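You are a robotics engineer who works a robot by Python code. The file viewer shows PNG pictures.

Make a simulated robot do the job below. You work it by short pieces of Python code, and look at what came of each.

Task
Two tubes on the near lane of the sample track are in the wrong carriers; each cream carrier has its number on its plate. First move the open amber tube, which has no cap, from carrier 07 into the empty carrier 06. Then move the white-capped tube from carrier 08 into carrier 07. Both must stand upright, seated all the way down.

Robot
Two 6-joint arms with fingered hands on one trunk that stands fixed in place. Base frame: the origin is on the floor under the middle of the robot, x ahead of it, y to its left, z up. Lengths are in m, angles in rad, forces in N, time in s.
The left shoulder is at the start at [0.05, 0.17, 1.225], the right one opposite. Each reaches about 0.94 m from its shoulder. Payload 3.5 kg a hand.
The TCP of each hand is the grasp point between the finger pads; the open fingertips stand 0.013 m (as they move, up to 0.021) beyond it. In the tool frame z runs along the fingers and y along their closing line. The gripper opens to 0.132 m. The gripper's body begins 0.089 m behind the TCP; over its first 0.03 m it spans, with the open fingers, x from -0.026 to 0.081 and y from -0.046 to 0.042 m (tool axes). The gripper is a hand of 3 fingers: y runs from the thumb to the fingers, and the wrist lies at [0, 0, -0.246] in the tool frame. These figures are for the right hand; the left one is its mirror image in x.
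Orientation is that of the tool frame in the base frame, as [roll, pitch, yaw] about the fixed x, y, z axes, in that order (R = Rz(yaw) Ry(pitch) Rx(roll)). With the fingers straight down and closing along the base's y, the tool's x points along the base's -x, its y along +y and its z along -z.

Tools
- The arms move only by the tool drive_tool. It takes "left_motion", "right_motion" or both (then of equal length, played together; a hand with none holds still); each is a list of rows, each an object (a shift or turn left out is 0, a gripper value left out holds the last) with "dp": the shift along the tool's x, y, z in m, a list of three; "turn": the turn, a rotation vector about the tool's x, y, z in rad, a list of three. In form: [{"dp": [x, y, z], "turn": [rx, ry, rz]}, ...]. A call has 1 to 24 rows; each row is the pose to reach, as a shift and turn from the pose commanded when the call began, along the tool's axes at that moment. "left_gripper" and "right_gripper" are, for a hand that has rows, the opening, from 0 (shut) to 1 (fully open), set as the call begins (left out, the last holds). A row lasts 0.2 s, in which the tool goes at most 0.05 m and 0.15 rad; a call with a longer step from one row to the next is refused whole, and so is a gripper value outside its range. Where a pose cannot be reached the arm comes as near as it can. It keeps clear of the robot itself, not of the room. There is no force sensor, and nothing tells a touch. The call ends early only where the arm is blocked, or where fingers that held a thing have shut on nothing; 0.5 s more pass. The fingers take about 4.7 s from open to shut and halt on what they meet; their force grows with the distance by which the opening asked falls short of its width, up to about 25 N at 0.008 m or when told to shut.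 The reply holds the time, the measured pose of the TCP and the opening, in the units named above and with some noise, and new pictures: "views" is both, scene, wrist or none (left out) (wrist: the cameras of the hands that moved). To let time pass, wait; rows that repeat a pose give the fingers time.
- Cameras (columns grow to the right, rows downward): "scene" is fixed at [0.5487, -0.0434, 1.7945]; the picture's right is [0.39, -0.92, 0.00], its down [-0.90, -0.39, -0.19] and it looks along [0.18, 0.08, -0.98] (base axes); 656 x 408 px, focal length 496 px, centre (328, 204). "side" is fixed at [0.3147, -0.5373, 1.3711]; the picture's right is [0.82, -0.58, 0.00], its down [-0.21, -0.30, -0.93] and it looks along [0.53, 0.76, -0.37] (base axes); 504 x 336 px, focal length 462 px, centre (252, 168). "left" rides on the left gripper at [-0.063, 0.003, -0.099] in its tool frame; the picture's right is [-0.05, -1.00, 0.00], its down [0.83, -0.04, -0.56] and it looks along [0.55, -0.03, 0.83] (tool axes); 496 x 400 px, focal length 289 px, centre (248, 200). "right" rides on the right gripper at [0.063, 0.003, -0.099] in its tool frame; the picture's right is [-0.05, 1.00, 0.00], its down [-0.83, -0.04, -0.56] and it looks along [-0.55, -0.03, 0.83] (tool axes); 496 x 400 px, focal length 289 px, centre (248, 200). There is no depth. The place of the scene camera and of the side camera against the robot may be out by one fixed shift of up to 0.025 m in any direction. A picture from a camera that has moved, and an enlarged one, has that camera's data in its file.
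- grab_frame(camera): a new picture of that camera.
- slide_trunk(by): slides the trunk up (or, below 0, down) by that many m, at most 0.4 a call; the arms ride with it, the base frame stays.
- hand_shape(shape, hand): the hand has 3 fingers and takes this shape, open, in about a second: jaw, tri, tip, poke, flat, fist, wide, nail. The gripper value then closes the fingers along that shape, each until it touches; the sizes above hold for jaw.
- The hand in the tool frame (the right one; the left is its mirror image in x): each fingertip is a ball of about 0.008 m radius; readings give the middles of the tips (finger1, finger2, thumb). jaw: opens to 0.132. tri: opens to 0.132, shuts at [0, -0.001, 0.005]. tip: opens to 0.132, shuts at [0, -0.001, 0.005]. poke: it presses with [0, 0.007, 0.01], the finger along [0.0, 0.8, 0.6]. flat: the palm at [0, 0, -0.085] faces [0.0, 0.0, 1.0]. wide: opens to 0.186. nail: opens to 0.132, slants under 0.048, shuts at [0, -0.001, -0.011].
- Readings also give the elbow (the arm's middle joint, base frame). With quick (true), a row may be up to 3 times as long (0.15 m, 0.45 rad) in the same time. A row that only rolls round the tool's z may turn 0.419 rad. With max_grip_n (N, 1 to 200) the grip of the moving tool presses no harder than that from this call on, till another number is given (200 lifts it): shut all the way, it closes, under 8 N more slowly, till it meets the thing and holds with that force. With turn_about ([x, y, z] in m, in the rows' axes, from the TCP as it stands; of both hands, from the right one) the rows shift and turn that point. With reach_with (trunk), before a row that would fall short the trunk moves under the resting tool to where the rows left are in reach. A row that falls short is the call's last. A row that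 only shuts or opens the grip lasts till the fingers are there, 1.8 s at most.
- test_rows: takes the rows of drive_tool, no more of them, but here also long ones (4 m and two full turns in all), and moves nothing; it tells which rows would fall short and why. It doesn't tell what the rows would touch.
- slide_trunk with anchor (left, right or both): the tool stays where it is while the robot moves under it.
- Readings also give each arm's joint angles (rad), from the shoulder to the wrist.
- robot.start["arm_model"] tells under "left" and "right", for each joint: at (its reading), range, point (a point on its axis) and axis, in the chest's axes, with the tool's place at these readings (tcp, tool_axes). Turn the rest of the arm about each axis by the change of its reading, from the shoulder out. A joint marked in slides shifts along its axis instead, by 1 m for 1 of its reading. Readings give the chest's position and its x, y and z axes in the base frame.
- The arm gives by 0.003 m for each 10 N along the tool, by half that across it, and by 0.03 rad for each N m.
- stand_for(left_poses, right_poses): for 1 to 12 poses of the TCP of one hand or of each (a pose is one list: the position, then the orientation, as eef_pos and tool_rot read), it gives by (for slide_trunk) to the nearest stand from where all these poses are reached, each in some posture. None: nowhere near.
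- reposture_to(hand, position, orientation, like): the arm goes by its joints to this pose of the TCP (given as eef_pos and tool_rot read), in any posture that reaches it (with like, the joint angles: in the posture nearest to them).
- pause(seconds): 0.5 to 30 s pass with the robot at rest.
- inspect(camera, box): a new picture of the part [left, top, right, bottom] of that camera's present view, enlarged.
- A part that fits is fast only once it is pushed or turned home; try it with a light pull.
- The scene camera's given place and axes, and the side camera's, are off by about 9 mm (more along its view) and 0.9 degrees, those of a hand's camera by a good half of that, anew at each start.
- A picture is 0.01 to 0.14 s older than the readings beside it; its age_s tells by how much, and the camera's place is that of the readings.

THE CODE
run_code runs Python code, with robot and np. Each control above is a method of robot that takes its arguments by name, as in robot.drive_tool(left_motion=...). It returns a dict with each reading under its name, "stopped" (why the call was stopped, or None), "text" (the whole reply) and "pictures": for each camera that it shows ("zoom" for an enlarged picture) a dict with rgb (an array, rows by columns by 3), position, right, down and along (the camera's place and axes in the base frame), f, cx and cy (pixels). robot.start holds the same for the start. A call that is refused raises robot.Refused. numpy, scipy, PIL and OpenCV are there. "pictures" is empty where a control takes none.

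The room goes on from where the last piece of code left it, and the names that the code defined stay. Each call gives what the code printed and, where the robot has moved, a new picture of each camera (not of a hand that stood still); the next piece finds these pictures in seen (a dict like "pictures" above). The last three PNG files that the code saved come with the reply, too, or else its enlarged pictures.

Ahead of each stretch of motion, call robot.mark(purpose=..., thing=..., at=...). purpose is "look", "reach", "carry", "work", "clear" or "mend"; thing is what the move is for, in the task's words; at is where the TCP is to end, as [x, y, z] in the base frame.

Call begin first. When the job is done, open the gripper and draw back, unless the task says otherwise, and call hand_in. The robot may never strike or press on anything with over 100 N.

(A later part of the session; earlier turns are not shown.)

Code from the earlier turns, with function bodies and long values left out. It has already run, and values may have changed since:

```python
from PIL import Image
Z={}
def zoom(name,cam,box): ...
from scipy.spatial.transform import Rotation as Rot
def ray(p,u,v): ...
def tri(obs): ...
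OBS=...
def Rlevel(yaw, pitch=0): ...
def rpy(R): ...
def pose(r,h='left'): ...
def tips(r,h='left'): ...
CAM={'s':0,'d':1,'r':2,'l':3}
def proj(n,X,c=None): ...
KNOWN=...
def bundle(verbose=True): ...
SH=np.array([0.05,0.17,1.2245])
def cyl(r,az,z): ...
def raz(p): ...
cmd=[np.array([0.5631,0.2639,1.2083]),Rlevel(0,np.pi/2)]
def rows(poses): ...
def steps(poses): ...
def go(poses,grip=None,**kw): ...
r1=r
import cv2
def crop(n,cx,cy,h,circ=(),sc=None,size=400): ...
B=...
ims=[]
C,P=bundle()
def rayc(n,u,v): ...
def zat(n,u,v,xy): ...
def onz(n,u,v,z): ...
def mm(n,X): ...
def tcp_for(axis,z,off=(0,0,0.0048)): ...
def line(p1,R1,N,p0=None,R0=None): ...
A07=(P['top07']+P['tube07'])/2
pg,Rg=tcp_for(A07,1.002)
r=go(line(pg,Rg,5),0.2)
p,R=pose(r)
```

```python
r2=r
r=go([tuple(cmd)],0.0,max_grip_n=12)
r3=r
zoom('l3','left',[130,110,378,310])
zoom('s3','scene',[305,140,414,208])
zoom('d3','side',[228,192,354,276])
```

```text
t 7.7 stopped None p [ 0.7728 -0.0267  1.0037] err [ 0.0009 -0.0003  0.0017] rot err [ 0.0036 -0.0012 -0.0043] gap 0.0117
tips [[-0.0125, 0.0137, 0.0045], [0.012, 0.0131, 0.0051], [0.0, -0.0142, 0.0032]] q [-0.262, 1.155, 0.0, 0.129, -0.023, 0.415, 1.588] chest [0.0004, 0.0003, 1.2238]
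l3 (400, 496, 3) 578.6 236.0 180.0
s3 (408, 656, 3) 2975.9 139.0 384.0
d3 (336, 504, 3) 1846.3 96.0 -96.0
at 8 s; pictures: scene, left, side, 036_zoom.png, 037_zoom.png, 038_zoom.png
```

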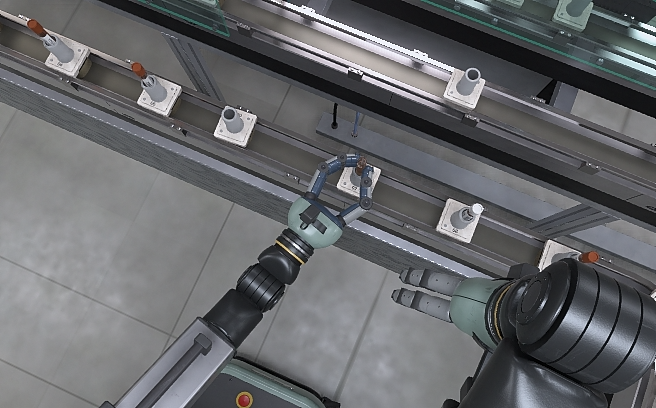

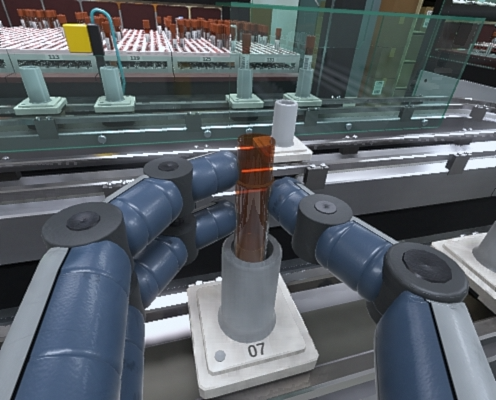

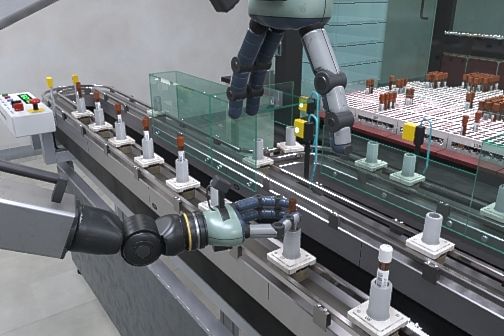

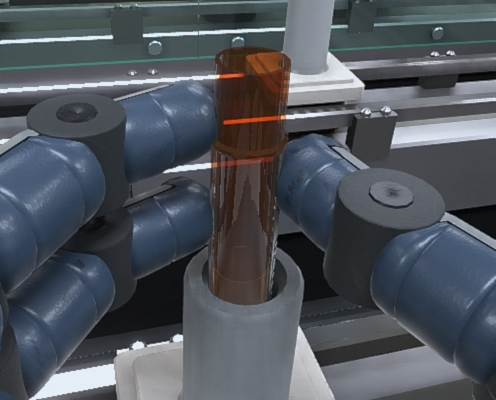

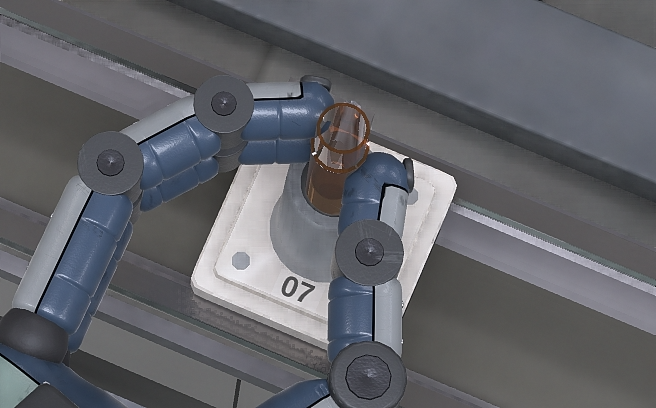

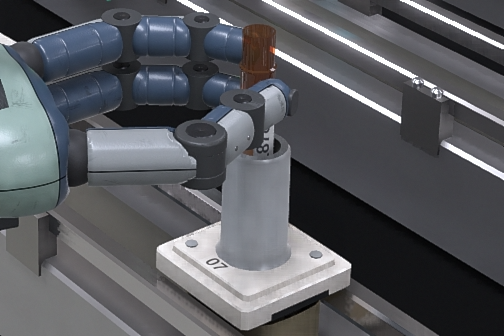

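```python
p6,R6=tcp_for(P['top06'],1.002)
robot.mark(purpose='carry',thing='open amber tube into carrier 06',at=[float(a) for a in p6])
r=go(line(cmd[0]+[0,0,0.07],cmd[1],7))
r4=r
zoom('l4','left',[100,120,398,360])
zoom('s4','scene',[305,135,414,203])
zoom('d4','side',[215,150,383,262])
```

```text
t 9.7 stopped None p [ 0.7721 -0.0262  1.0713] err [ 0.0002  0.0002 -0.0007] rot err [ 0.0028 -0.0004 -0.0043] gap 0.0116
tips [[-0.0125, 0.0137, 0.0045], [0.012, 0.0131, 0.0051], [0.0, -0.0142, 0.0032]] q [-0.264, 1.278, 0.0, 0.105, -0.024, 0.293, 1.59] chest [0.0004, 0.0004, 1.2238]
l4 (400, 496, 3) 481.5 246.3 133.4
s4 (408, 656, 3) 2975.9 139.0 414.0
d4 (336, 504, 3) 1384.7 111.0 54.0
at 10 s; pictures: scene, left, side, 041_zoom.png, 042_zoom.png, 043_zoom.png
```

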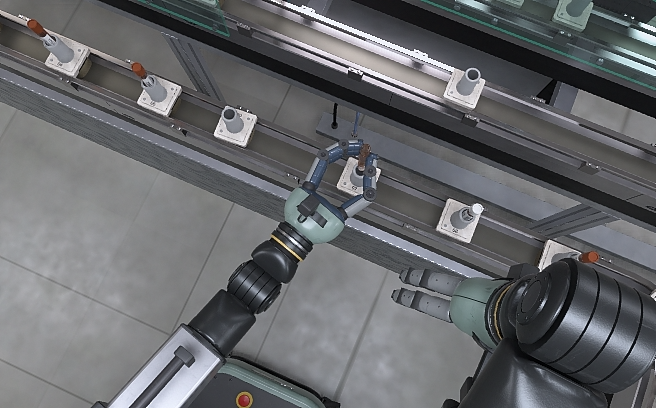

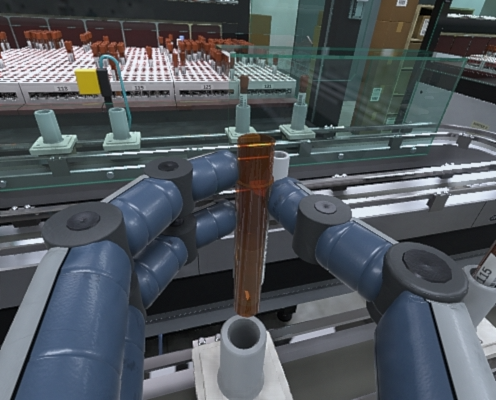

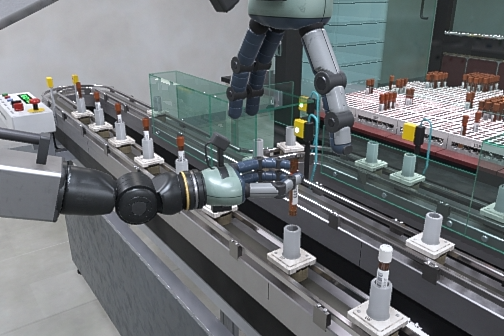

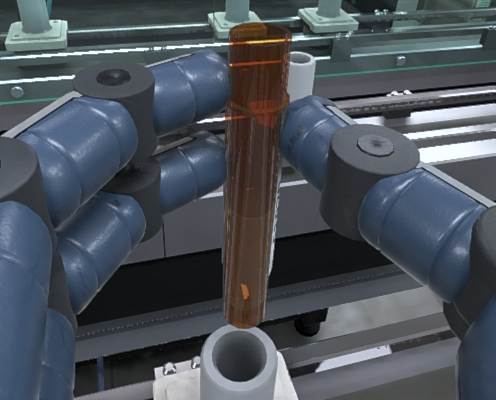

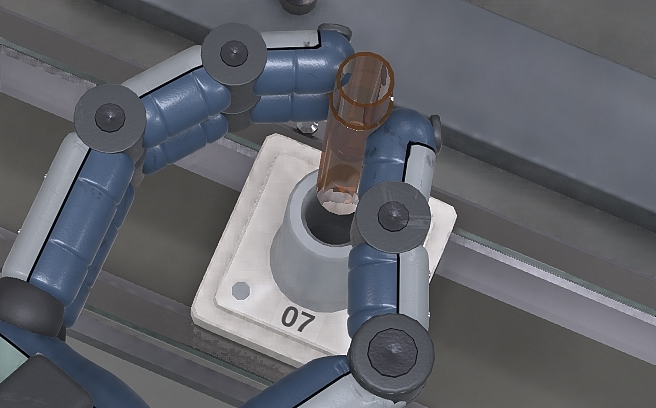

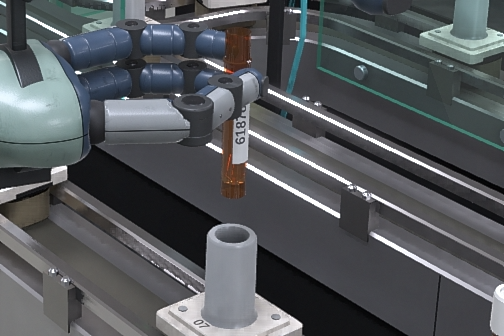

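```python
def tric(obs):
    A=np.zeros((3,3));b=np.zeros(3);rs=[rayc(n,u,v) for n,u,v in obs]
    for o,d in rs:
        M=np.eye(3)-np.outer(d,d);A+=M;b+=M@o
    x=np.linalg.solve(A,b)
    return x,np.array([np.linalg.norm(np.cross(x-o,d)) for o,d in rs])
print(proj('l4',P['top07'],C))
top=tric([('l4',260,33),('s4',366,79),('d4',239,29)]);bot=tric([('l4',244,312),('s4',340,192),('d4',233.5,192)])
print(top,bot);p,R=pose(r4)
print(R.T@(top[0]-p),R.T@(bot[0]-p))
Image.fromarray(np.hstack([crop('l4',244,325,60,[(244,312,20),(239,357,27)]),crop('s4',340,192,50,[(340,192,24)]),crop('d4',233.5,192,30,[(233.5,192,12)])])).save('a.png')
```

```text
[239.7995 352.9319]
(array([ 0.7759, -0.027 ,  1.0977]), array([0.0009, 0.0005, 0.0011])) (array([ 0.7749, -0.0278,  1.001 ]), array([0.001 , 0.0004, 0.0013]))
[-0.0264  0.0003  0.0039] [ 0.0703 -0.001   0.0032]
at 10 s; pictures: a.png
```

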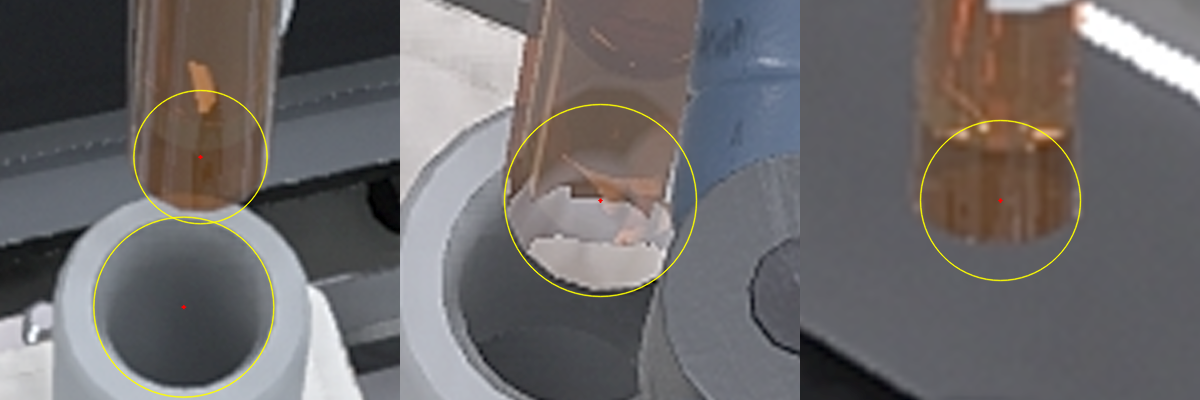

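```python
OFF=(0,-0.0007,0.0034)
def carry(p1,R1,N,zfun):
    p0,R0=cmd;o=[]
    for i in range(1,N+1):
        t=i/N;tt=min(1,t/0.9);u=3*tt*tt-2*tt**3
        p=p0+(p1-p0)*u;p[2]=zfun(t,p0[2],p1[2])
        w=Rot.from_matrix(R1@R0.T).as_rotvec()
        o.append((p,Rot.from_rotvec(w*u).as_matrix()@R0))
    return o
def zdown(t,z0,z1):
    v=max(0,(t-0.6)/0.4);return z0+(z1-z0)*(3*v*v-2*v**3)
ph,Rh=tcp_for(P['top06'],1.055,OFF)
path=carry(ph,Rh,13,zdown);print(steps(path))
r=go(path);r5=r
zoom('l5','left',[186,260,310,360])
zoom('s5','scene',[175,80,284,148])
zoom('d5','side',[155,125,290,215])
for n in('l5','s5','d5'):print(proj(n,P['top06'],C))
```

```text
(np.float64(0.0312897749274181), 0.04233844238737116)
t 12.6 stopped None p [0.7779 0.2191 1.0545] err [ 0.0023  0.     -0.0005] rot err [0.0002 0.0001 0.0034] gap 0.0116
tips [[-0.0125, 0.0137, 0.0045], [0.012, 0.0131, 0.0051], [0.0, -0.0142, 0.0032]] q [0.065, 1.234, 0.0, 0.091, 0.023, 0.337, 1.55] chest [0.0004, 0.0006, 1.2238]
l5 (400, 496, 3) 1157.3 248.0 -240.0
s5 (408, 656, 3) 2975.9 919.0 744.0
d5 (336, 504, 3) 1723.2 362.1 160.5
[223.3643 239.1737]
[326.2987 204.6835]
[231.2059 210.3956]
at 13 s; pictures: scene, left, side, 046_zoom.png, 047_zoom.png, 048_zoom.png
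```

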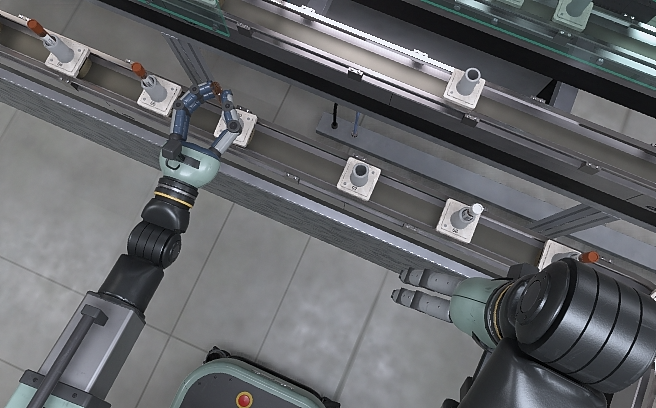

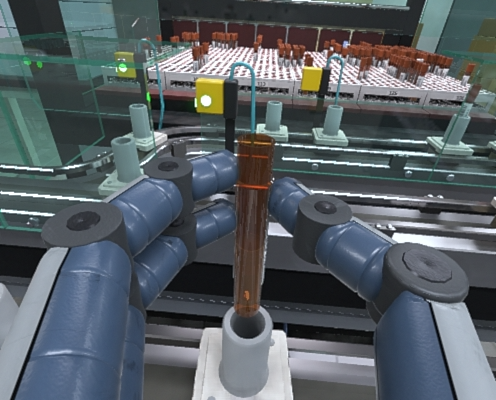

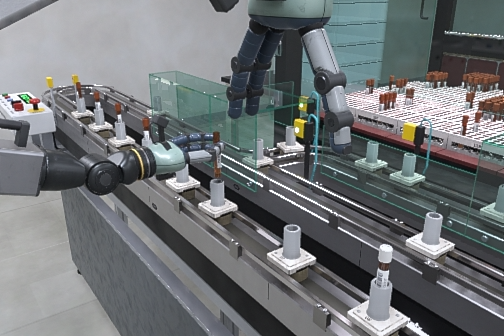

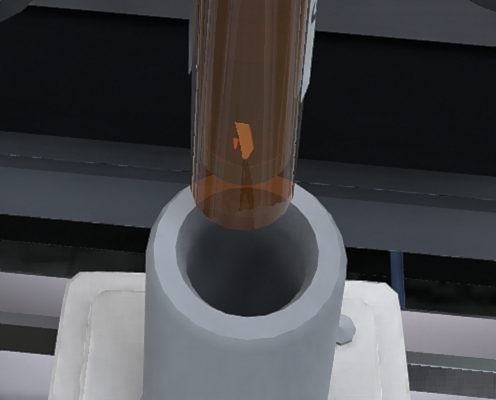

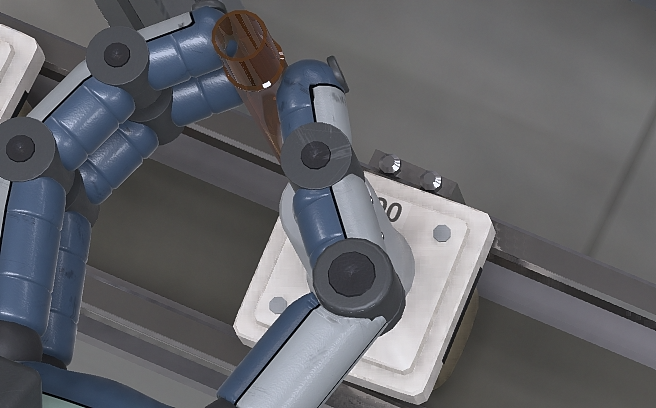

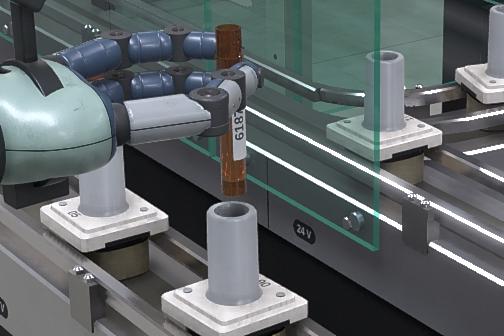

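```python
zoom('d5b','side',[176,150,260,206])
so=tric([('l5',247,253),('d5',231.5,210)]);bo=tric([('l5',243,190),('d5',234.5,190)])
print(so,bo,bo[0]-so[0])
top=tric([('s5',239,36),('d5',229,30)]);print(top)
p,R=pose(r5);print(p+R@[0.0703,-0.001,0.0032],onz('l5',247,253,0.9737),onz('l5',243,190,0.9842))
```

```text
d5b (336, 504, 3) 2769.5 456.0 108.0
(array([0.7766, 0.2151, 0.9755]), array([0.0004, 0.0004])) (array([0.7793, 0.2162, 0.9863]), array([0.0009, 0.0009])) [0.0027 0.0012 0.0108]
(array([0.782 , 0.2213, 1.0788]), array([0.0005, 0.0005]))
[0.7812 0.2183 0.9842] [0.7773 0.2151 0.9737] [0.7797 0.2164 0.9842]
at 13 s; pictures: 050_zoom.png
```

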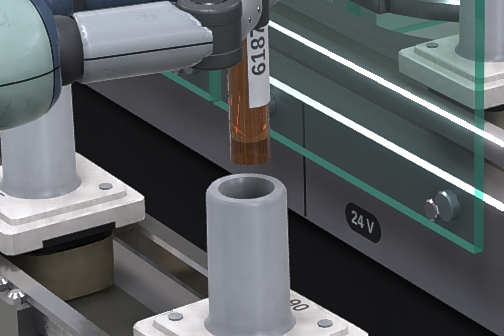

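```python
p0,R0=cmd[0].copy(),cmd[1].copy()
d=np.array([-0.0023,-0.0013,0])
path=[(p0+d*0.8+[0,0,-0.003],R0),(p0+d+[0,0,-0.008],R0),(p0+d+[0,0,-0.014],R0),(p0+d+[0,0,-0.020],R0)]
r=go(path);r6=r
zoom('l6','left',[186,245,310,345])
zoom('d6','side',[155,135,290,225])
```

```text
t 13.8 stopped None p [0.7756 0.218  1.0358] err [0.0023 0.0002 0.0008] rot err [-0.0008 -0.0002  0.0044] gap 0.0116
tips [[-0.0125, 0.0137, 0.0045], [0.012, 0.0131, 0.0051], [0.0, -0.0142, 0.0032]] q [0.065, 1.197, 0.0, 0.094, 0.021, 0.374, 1.552] chest [0.0004, 0.0006, 1.2238]
l6 (400, 496, 3) 1157.3 248.0 -180.0
d6 (336, 504, 3) 1723.2 362.1 123.2
at 14 s; pictures: scene, left, side, 052_zoom.png, 053_zoom.png
```

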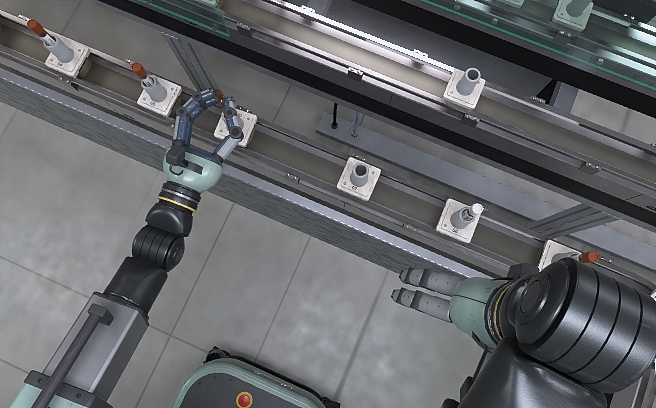

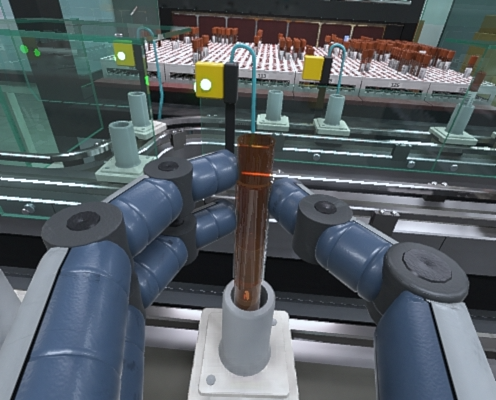

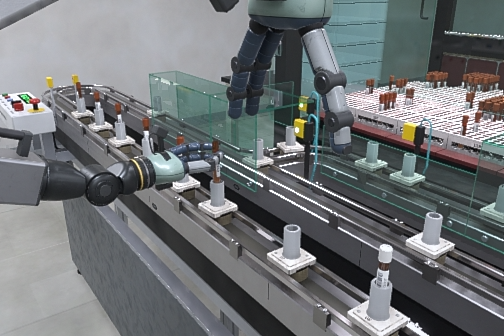

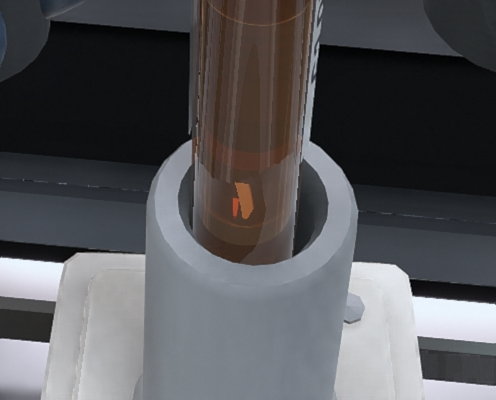

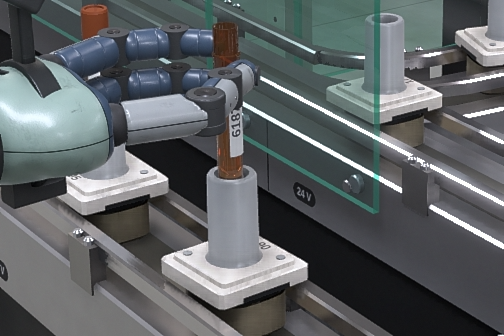

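```python
p1=cmd[0]+[0,-0.0007,0];p1[2]=1.0005
r=go(line(p1,cmd[1],6));r7_=r
zoom('l7','left',[130,110,378,310])
zoom('d7','side',[155,145,290,235])
print(proj('d7',[*P['top06'][:2],1.0269],C))
```

```text
t 15.4 stopped None p [0.7735 0.2166 1.0021] err [ 0.0002 -0.0005  0.0016] rot err [ 0.0013 -0.0013  0.0044] gap 0.0116
tips [[-0.0125, 0.0137, 0.0045], [0.012, 0.0131, 0.0051], [0.0, -0.0142, 0.0032]] q [0.061, 1.136, 0.0, 0.108, 0.024, 0.436, 1.548] chest [0.0002, 0.0006, 1.2239]
l7 (400, 496, 3) 578.6 236.0 180.0
d7 (336, 504, 3) 1723.2 362.1 85.9
[228.616   47.5241]
at 15 s; pictures: scene, left, side, 056_zoom.png, 057_zoom.png
```

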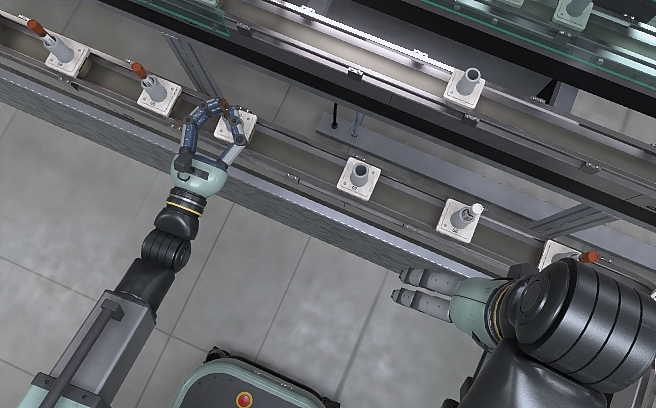

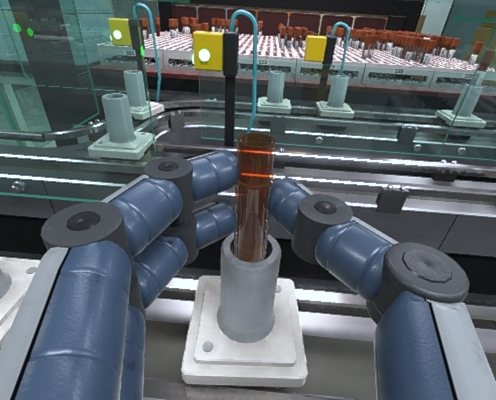

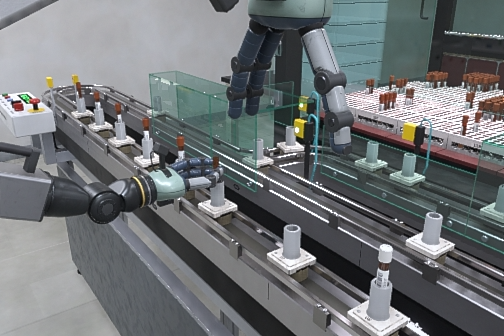

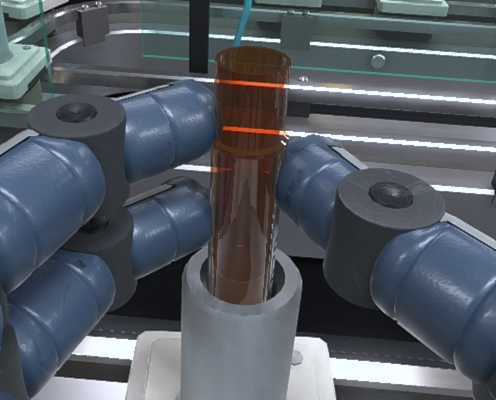

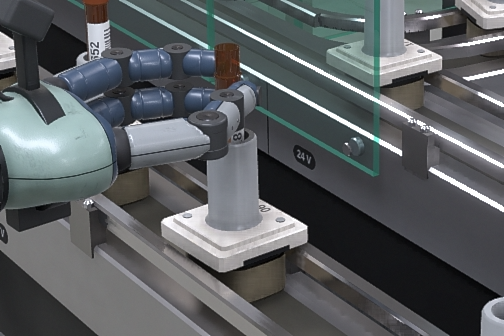

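```python
A08=(P['top08']+P['cap08'])/2
pg8,Rg8=tcp_for(A08,0.998,(0,0,0.0045))
p0,R0=cmd[0].copy(),cmd[1].copy()
pre=pg8-0.05*Rg8[:,2]
# one flowing curve: straight back first, then along the track, then toward the tube
ctrl=np.array([p0,p0-0.07*R0[:,2],p0-0.10*R0[:,2]+[0,0,0.01],[0.69,-0.10,1.012],pre-0.035*Rg8[:,2],pre])
from math import comb
def bez(c,t):
    n=len(c)-1;return sum(comb(n,i)*t**i*(1-t)**(n-i)*c[i] for i in range(n+1))
path=[];N=20
for i in range(1,N+1):
    t=i/N;u=0.7*t+0.3*(3*t*t-2*t**3);p=bez(ctrl,u);R=Rlevel(raz(p)[1]);path.append((p,R))
    print(p,round(np.linalg.norm(p-0.246*R[:,2]-SH),3),R.T@(np.array([0.777,0.216,p[2]])-p))
print(steps(path));tt=robot.test_rows(left_motion=rows(path))['text'];print(tt)
robot.mark(purpose='clear',thing='open amber tube in carrier 06',at=[float(a) for a in path[3][0]])
r=go([tuple(cmd)],0.33)
zoom('l8','left',[130,110,378,310])
zoom('d8','side',[155,145,290,235])
```

```text
[0.7608 0.2161 1.0006] 0.517 [ 0.     -0.0011  0.0161]
[0.7484 0.2141 1.001 ] 0.506 [0.     0.0001 0.0287]
[0.7364 0.2097 1.0017] 0.495 [0.     0.0039 0.0409]
[0.7253 0.2017 1.0026] 0.484 [0.     0.0119 0.0524]
[0.7155 0.1887 1.0036] 0.474 [0.     0.0255 0.0623]
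[0.7073 0.17   1.0046] 0.466 [0.     0.046  0.0697]
[0.7008 0.1452 1.0055] 0.461 [0.     0.0737 0.0735]
[0.6961 0.1147 1.0062] 0.458 [0.     0.1079 0.072 ]
[0.6931 0.0794 1.0067] 0.459 [0.    0.147 0.064]
[0.6918 0.0409 1.0068] 0.463 [0.     0.1885 0.049 ]
[0.6919 0.001  1.0064] 0.471 [0.     0.2295 0.0276]
[ 0.6933 -0.0381  1.0057] 0.483 [0.     0.2675 0.0015]
[ 0.6956 -0.0746  1.0047] 0.496 [ 0.      0.3006 -0.0268]
[ 0.6988 -0.1069  1.0035] 0.51 [ 0.      0.3277 -0.0549]
[ 0.7027 -0.134   1.0021] 0.524 [ 0.      0.3487 -0.0804]
[ 0.7071 -0.1555  1.0008] 0.536 [ 0.      0.3639 -0.1022]
[ 0.7119 -0.1713  0.9996] 0.547 [ 0.      0.3741 -0.1196]
[ 0.717  -0.1822  0.9987] 0.556 [ 0.      0.3801 -0.1329]
[ 0.7224 -0.1891  0.9982] 0.564 [ 0.      0.3831 -0.1427]
[ 0.7278 -0.1931  0.998 ] 0.57 [ 0.      0.3838 -0.1498]
(np.float64(0.03982149647698888), 0.05881147571811438)
every row is in reach
left fingertips at the last pose, as now bent (base frame): [[0.739, -0.184, 1.01], [0.739, -0.184, 0.986], [0.725, -0.207, 0.998]]
t 16.5 stopped None p [0.7742 0.2184 1.0005] err [0.0009 0.0013 0.    ] rot err [0.002  0.0019 0.0064] gap 0.0445
tips [[-0.0121, 0.0303, 0.0052], [0.0124, 0.0299, 0.0049], [0.0003, -0.0304, 0.0045]] q [0.061, 1.136, 0.0, 0.108, 0.024, 0.435, 1.546] chest [0.0004, 0.0006, 1.2238]
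l8 (400, 496, 3) 578.6 236.0 180.0
d8 (336, 504, 3) 1723.2 362.1 85.9
at 17 s; pictures: scene, left, side, 061_zoom.png, 062_zoom.png
```

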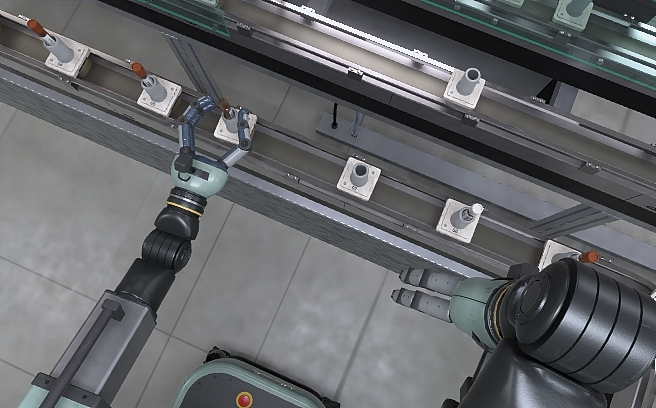

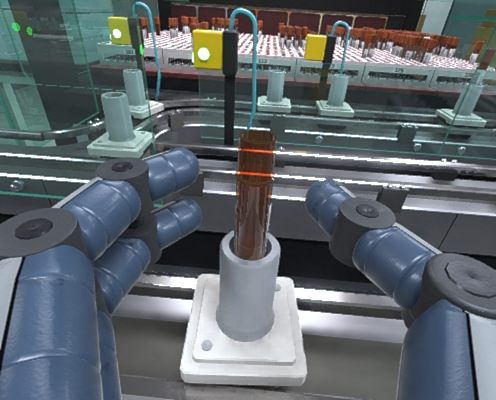

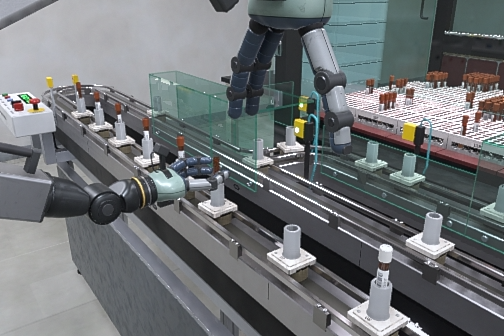

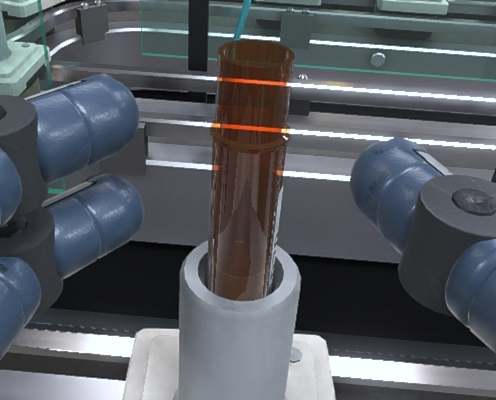

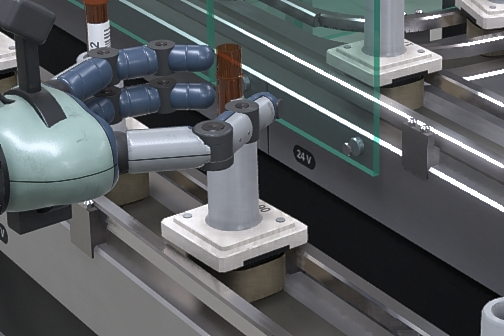

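```python
pg8,Rg8=tcp_for(A08,1.002,(0,0,0.0045))
pre=pg8-0.045*Rg8[:,2]
ctrl=np.array([p0,p0-0.07*R0[:,2],p0-0.09*R0[:,2]+[0,0,0.005],[0.695,-0.10,1.008],pre-0.035*Rg8[:,2],pre])
path=[];N=19
for i in range(1,N+1):
    t=i/N;u=0.7*t+0.3*(3*t*t-2*t**3);p=bez(ctrl,u);path.append((p,Rlevel(raz(p)[1])))
print(steps(path))
robot.mark(purpose='reach',thing='white-capped tube in carrier 08',at=[float(a) for a in pg8])
r=go(path);r9=r
zoom('l9','left',[130,85,378,285])
zoom('s9','scene',[385,185,494,253])
zoom('d9','side',[280,236,430,336])
for n in('l9','s9','d9'):
    print(n,[proj(n,X,C) for X in tips(r9)],[proj(n,P[k],C) for k in('top08','cap08','pa08','pb08')])
```

```text
(np.float64(0.04202177890595105), 0.06201302512787263)
t 20.8 stopped None p [ 0.7321 -0.1964  1.0012] err [-0.0001 -0.001  -0.0008] rot err [0.0046 0.0015 0.0028] gap 0.0449
tips [[-0.0121, 0.0303, 0.0052], [0.0124, 0.0299, 0.0049], [0.0003, -0.0304, 0.0045]] q [-0.492, 1.173, 0.0, 0.152, 0.01, 0.396, 1.559] chest [0.0004, -0.0003, 1.2241]
l9 (400, 496, 3) 578.6 236.0 230.0
s9 (408, 656, 3) 2975.9 -341.0 114.0
d9 (336, 504, 3) 1550.9 -94.1 -228.5
l9 [array([ 96.8572, 155.3058]), array([107.2038, 257.2404]), array([391.9858, 224.5321])] [array([237.0431, 213.3342]), array([248.9652,  12.2718]), array([202.4715, 395.7997]), array([250.2817, 290.3685])]
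s9 [array([336.8634, 170.4794]), array([316.2971, 188.3293]), array([476.0415, 358.1491])] [array([496.2265, 180.1482]), array([557.0656, 141.4984]), array([363.1451, 243.7688]), array([531.9761, 176.4635])]
d9 [array([223.2644,  46.8359]), array([218.1687,  97.176 ]), array([270.1682, 158.8345])] [array([341.907 , 159.5459]), array([356.1431,  38.6289]), array([264.23  , 252.4815]), array([394.7488, 265.821 ])]
at 21 s; pictures: scene, left, side, 065_zoom.png, 066_zoom.png, 067_zoom.png
```

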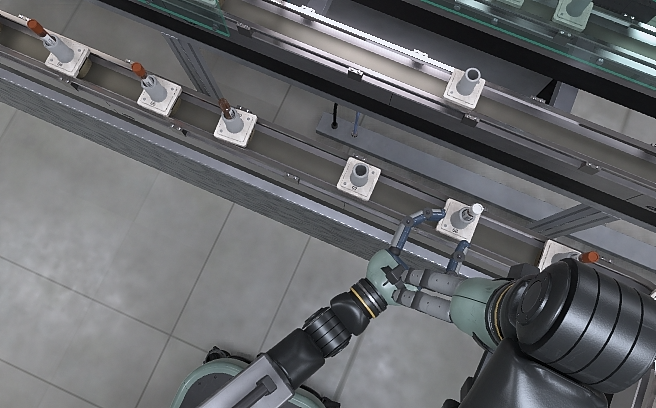

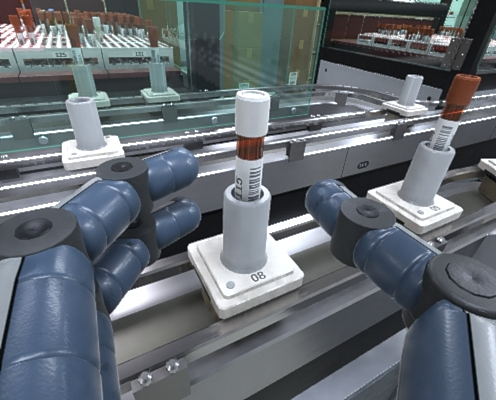

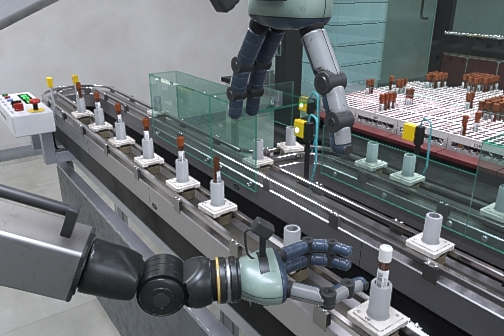

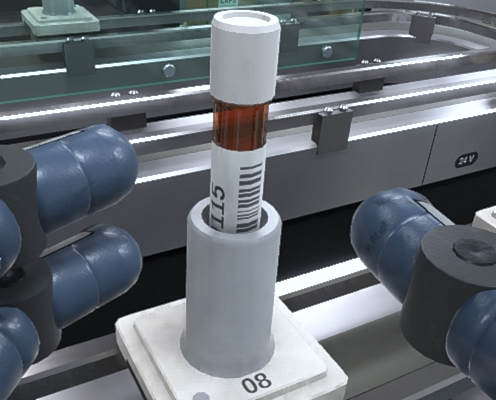

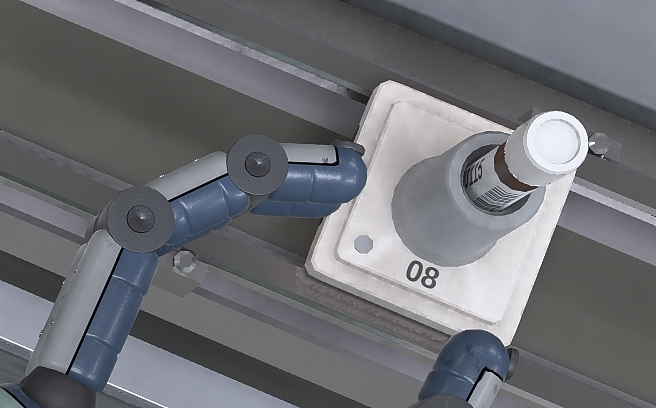

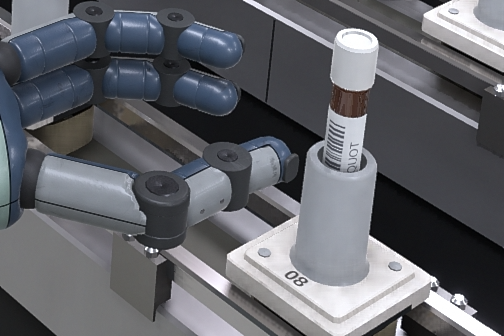

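```python
pg8,Rg8=tcp_for(A08,1.002,(0,-0.0005,0.0045))
r=go(line(pg8,Rg8,4),0.23);r10=r
zoom('l10','left',[130,100,378,300])
zoom('s10','scene',[410,185,519,253])
zoom('d10','side',[310,240,454,336])
p,R=pose(r);print(R.T@(A08-p))
```

```text
t 22.0 stopped None p [ 0.7723 -0.215   1.0021] err [0.0002 0.0013 0.0001] rot err [0.0037 0.0009 0.0048] gap 0.0291
tips [[-0.012, 0.0233, 0.0068], [0.0125, 0.0224, 0.0053], [0.0, -0.0243, 0.0045]] q [-0.49, 1.203, 0.0, 0.194, 0.003, 0.365, 1.564] chest [0.0004, -0.0002, 1.2241]
l10 (400, 496, 3) 578.6 236.0 200.0
s10 (408, 656, 3) 2975.9 -491.0 114.0
d10 (336, 504, 3) 1615.5 -203.0 -252.0
[-0.0006 -0.0017  0.0049]
at 22 s; pictures: scene, left, side, 070_zoom.png, 071_zoom.png, 072_zoom.png
```

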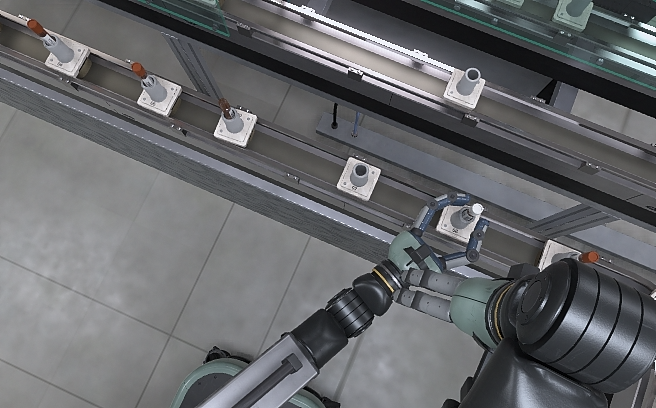

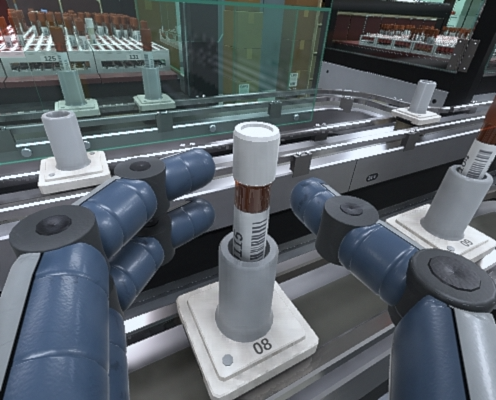

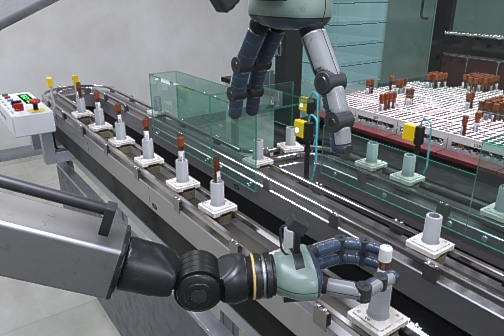

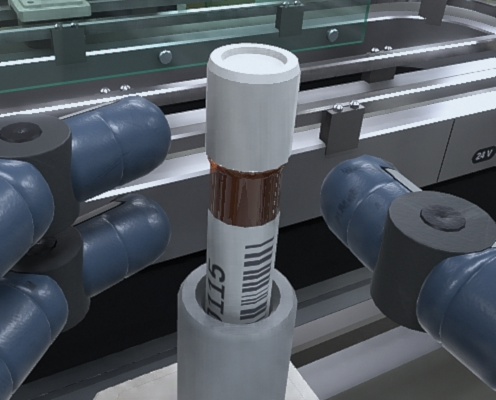

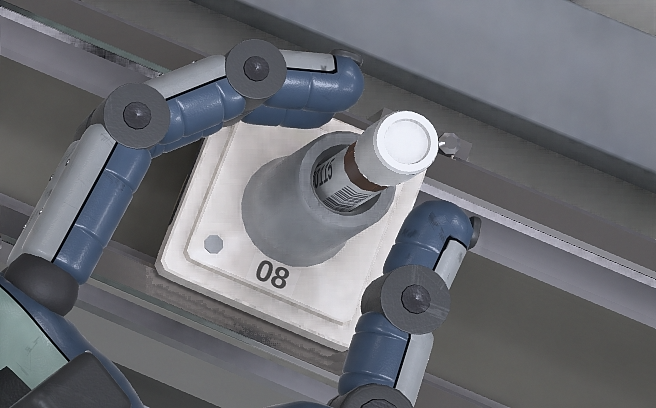

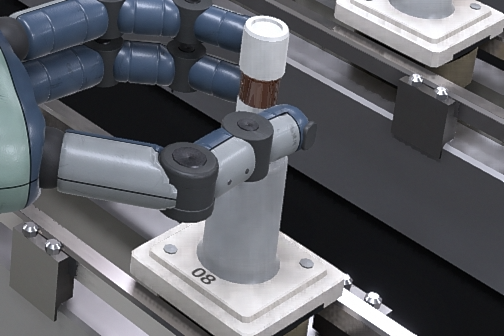

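```python
r=go([tuple(cmd)],0.0,max_grip_n=12);r11=r
zoom('l11','left',[130,100,378,300])
zoom('s11','scene',[410,185,519,253])
zoom('d11','side',[310,240,454,336])
```

```text
t 23.2 stopped None p [ 0.7723 -0.215   1.0021] err [0.0002 0.0013 0.0001] rot err [0.0036 0.0011 0.0038] gap 0.0103
tips [[-0.0131, 0.013, 0.0045], [0.0116, 0.0133, 0.005], [0.0, -0.014, 0.0035]] q [-0.49, 1.203, 0.0, 0.194, 0.003, 0.365, 1.564] chest [0.0004, -0.0003, 1.2241]
l11 (400, 496, 3) 578.6 236.0 200.0
s11 (408, 656, 3) 2975.9 -491.0 114.0
d11 (336, 504, 3) 1615.5 -203.0 -252.0
at 23 s; pictures: scene, left, side, 075_zoom.png, 076_zoom.png, 077_zoom.png
```

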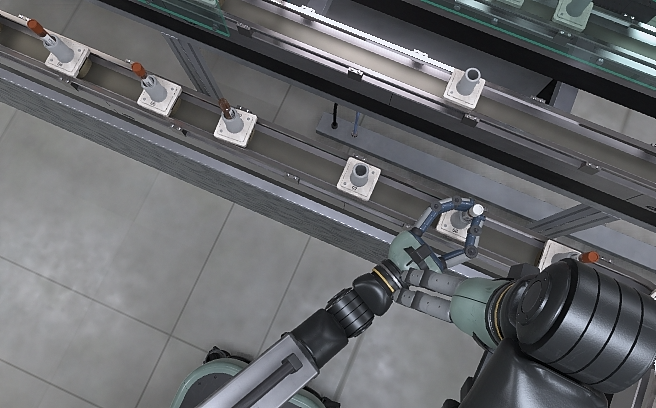

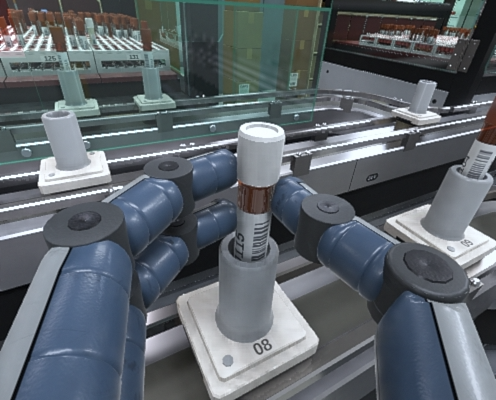

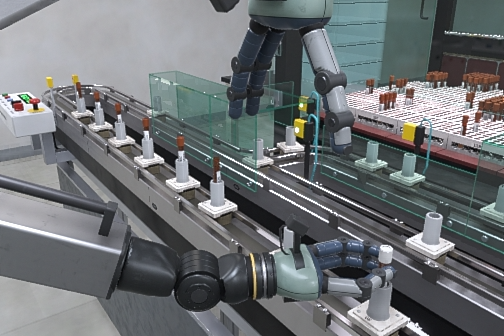

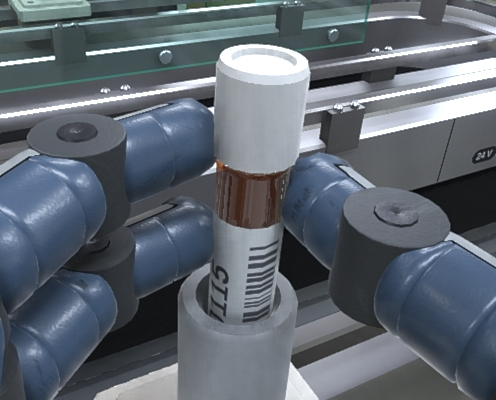

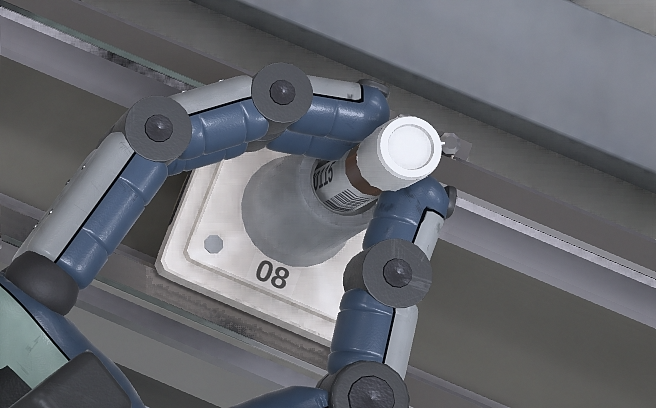

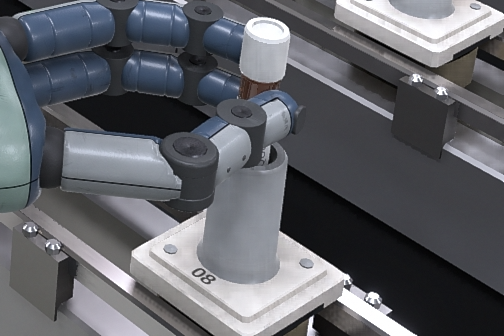

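```python
p7,R7=tcp_for(P['top07'],1.001,OFF)
robot.mark(purpose='carry',thing='white-capped tube into carrier 07',at=[float(a) for a in p7])
r=go(line(cmd[0]+[0,0,0.068],cmd[1],7));r12=r
zoom('l12','left',[100,115,398,355])
zoom('s12','scene',[430,180,539,248])
zoom('d12','side',[300,190,468,302])
```

```text
t 25.2 stopped None p [ 0.7729 -0.2163  1.0699] err [ 0.0008 -0.     -0.0001] rot err [0.0035 0.0015 0.0028] gap 0.0099
tips [[-0.0119, 0.0124, 0.006], [0.0116, 0.0133, 0.005], [0.0, -0.014, 0.0035]] q [-0.492, 1.309, 0.0, 0.173, 0.009, 0.258, 1.56] chest [0.0004, -0.0003, 1.2241]
l12 (400, 496, 3) 481.5 246.3 141.7
s12 (408, 656, 3) 2975.9 -611.0 144.0
d12 (336, 504, 3) 1384.7 -144.0 -66.0
at 25 s; pictures: scene, left, side, 080_zoom.png, 081_zoom.png, 082_zoom.png
```

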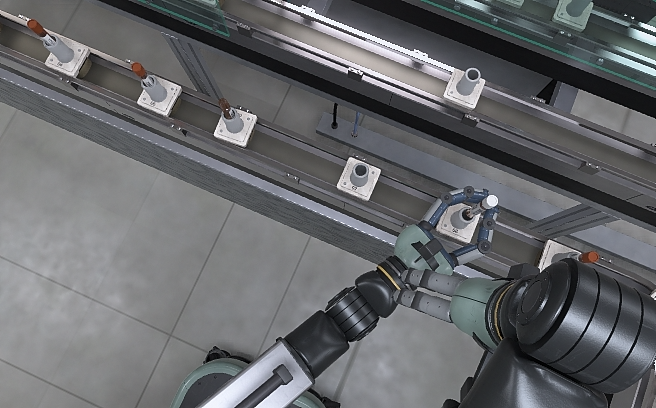

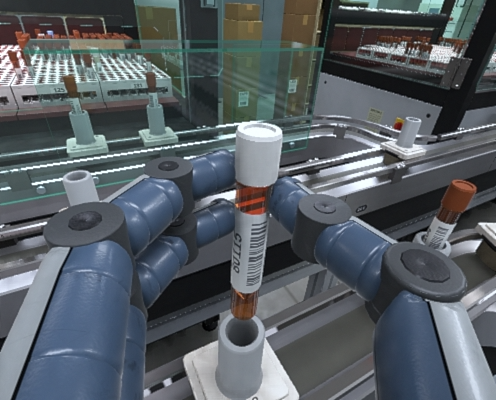

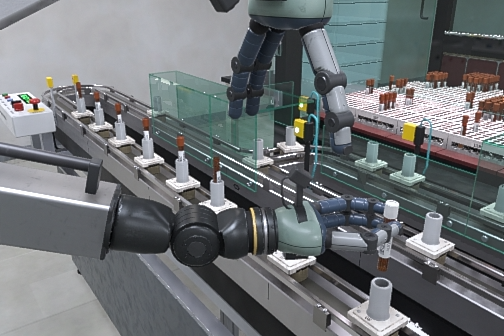

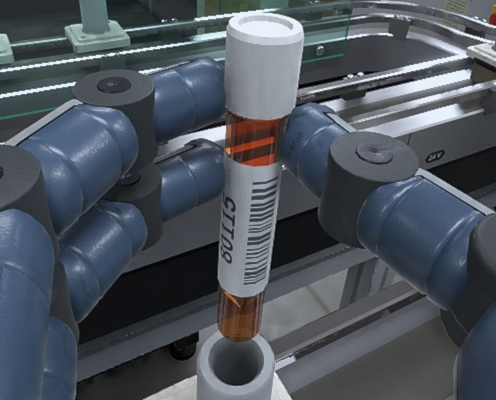

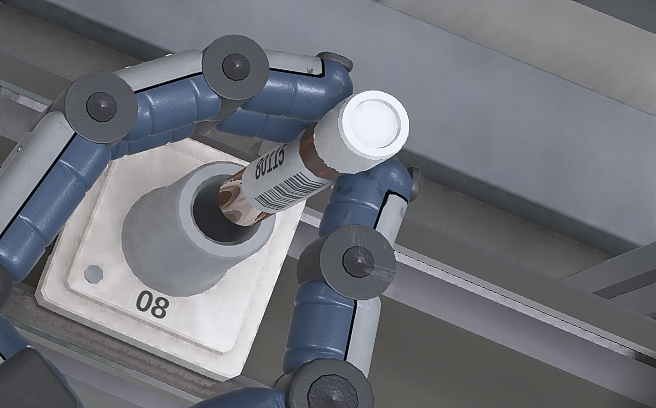

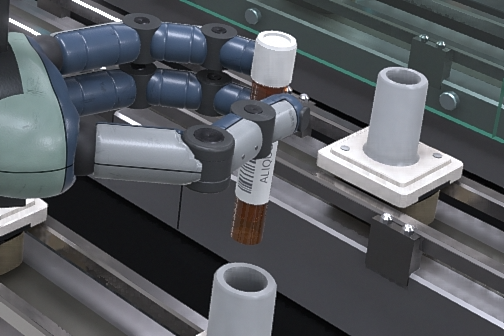

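```python
top=tric([('l12',266,26),('s12',375,124),('d12',276,39)]);bot=tric([('l12',238.5,326),('s12',242,201),('d12',247,236)])
print(top,bot);p,R=pose(r12)
Tt,Tb=R.T@(top[0]-p),R.T@(bot[0]-p);print(Tt,Tb)
print(tric([('s12',375,124),('d12',276,39)]),tric([('s12',242,201),('d12',247,236)]))
print(tric([('l12',235,360),('s12',227,211),('d12',245,279)]))
print(tric([('l10',254,62),('s10',406,141),('d10',266,26)]),tric([('l10',238,296),('s10',347,181),('d08',251,152)]))
```

```text
(array([ 0.7752, -0.2195,  1.0975]), array([0.001 , 0.0006, 0.0009])) (array([ 0.7737, -0.2171,  0.9968]), array([0.0018, 0.0005, 0.0016]))
[-0.0276 -0.0017  0.0035] [ 0.073  -0.0005  0.0013]
(array([ 0.7747, -0.2199,  1.0988]), array([0.0001, 0.0001])) (array([ 0.7738, -0.2177,  0.9981]), array([0.0006, 0.0006]))
(array([ 0.7757, -0.2182,  0.9735]), array([0.0017, 0.0011, 0.0009]))
(array([ 0.7766, -0.2179,  1.0299]), array([0.0011, 0.0009, 0.001 ])) (array([ 0.7764, -0.2183,  0.9725]), array([0.0013, 0.0012, 0.0008]))
at 25 s; pictures: none, as the robot has not moved
```

```python
R=Rlevel(raz(P['top07'])[1]);ax=R@(Tt-Tb);ax/=np.linalg.norm(ax)
Rh=Rot.from_rotvec(np.cross(ax,[0,0,1])).as_matrix()@R
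ph=np.array([*P['top07'][:2],0.984])-Rh@Tb+[-0.0008,0,0]
path=carry(ph,Rh,11,zdown);print(steps(path),ph)
r=go(path);r13=r
zoom('l13','left',[186,260,310,360])
zoom('s13','scene',[305,135,414,203])
zoom('d13','side',[228,158,354,242])
```

```text
(np.float64(0.02855526787603785), 0.03406261393895612) [ 0.7732 -0.0256  1.057 ]
t 27.7 stopped None p [ 0.7743 -0.0254  1.0568] err [ 0.0011  0.0002 -0.0002] rot err [0.0012 0.0015 0.0027] gap 0.0099
tips [[-0.0119, 0.0124, 0.006], [0.0116, 0.0133, 0.005], [0.0, -0.014, 0.0035]] q [-0.264, 1.241, 0.0, 0.113, 0.005, 0.349, 1.578] chest [0.0004, 0.0, 1.2241]
l13 (400, 496, 3) 1157.3 248.0 -240.0
s13 (408, 656, 3) 2975.9 139.0 414.0
d13 (336, 504, 3) 1846.3 96.0 40.0
at 28 s; pictures: scene, left, side, 085_zoom.png, 086_zoom.png, 087_zoom.png
```

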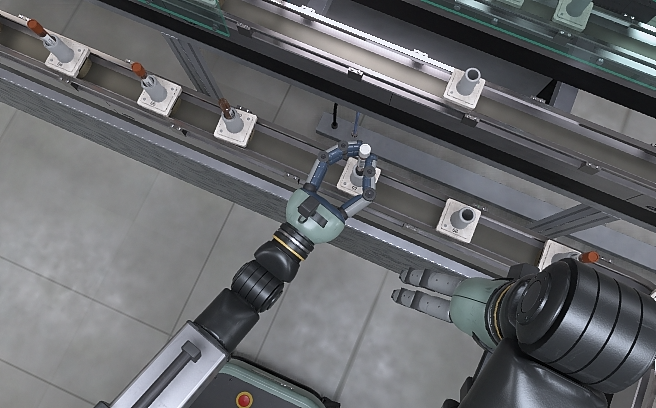

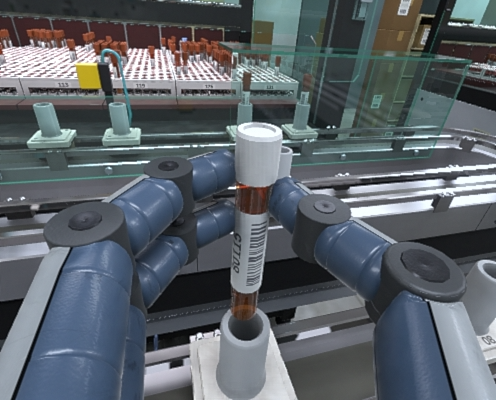

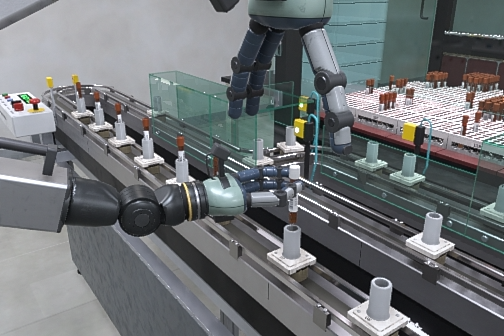

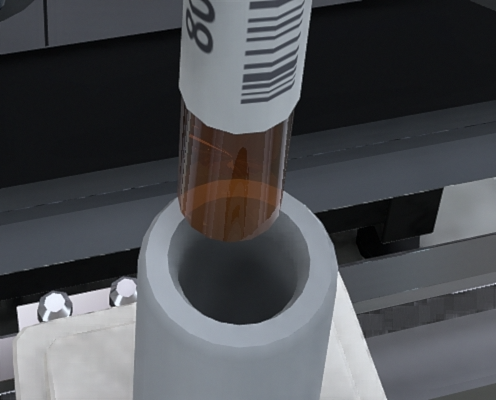

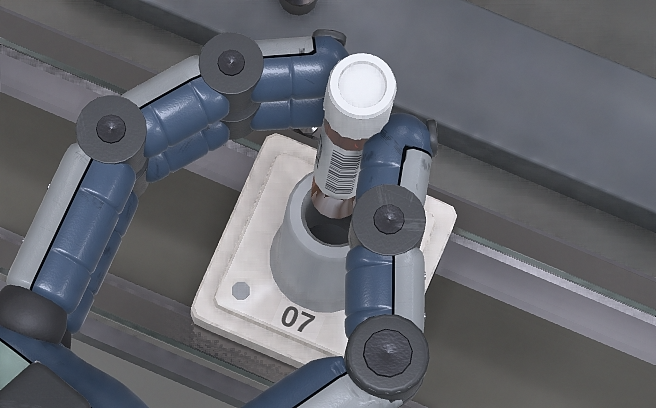

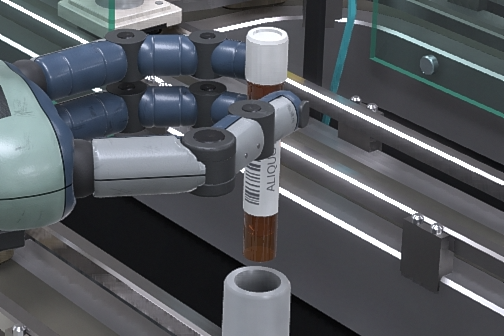

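```python
so=tric([('l13',238,260),('s13',336,212),('d13',257.5,281)]);bo=tric([('l13',230,200),('s13',334,196),('d13',259.5,254)])
to=tric([('s13',362,85),('d13',267,36)])
print(so,bo,to,bo[0]-so[0],to[0]-so[0],sep='\n')
print(tric([('s13',336,212),('d13',257.5,281)]),tric([('s13',334,196),('d13',259.5,254)]))
```

```text
(array([ 0.7752, -0.0286,  0.9742]), array([0.0019, 0.0013, 0.0008]))
(array([ 0.7765, -0.0271,  0.986 ]), array([0.0019, 0.0012, 0.0012]))
(array([ 0.7778, -0.0264,  1.0855]), array([0.0001, 0.0001]))
[0.0013 0.0015 0.0117]
[0.0025 0.0022 0.1113]
(array([ 0.7764, -0.0279,  0.9742]), array([0., 0.])) (array([ 0.7776, -0.0264,  0.986 ]), array([0.0006, 0.0006]))
at 28 s; pictures: none, as the robot has not moved
```

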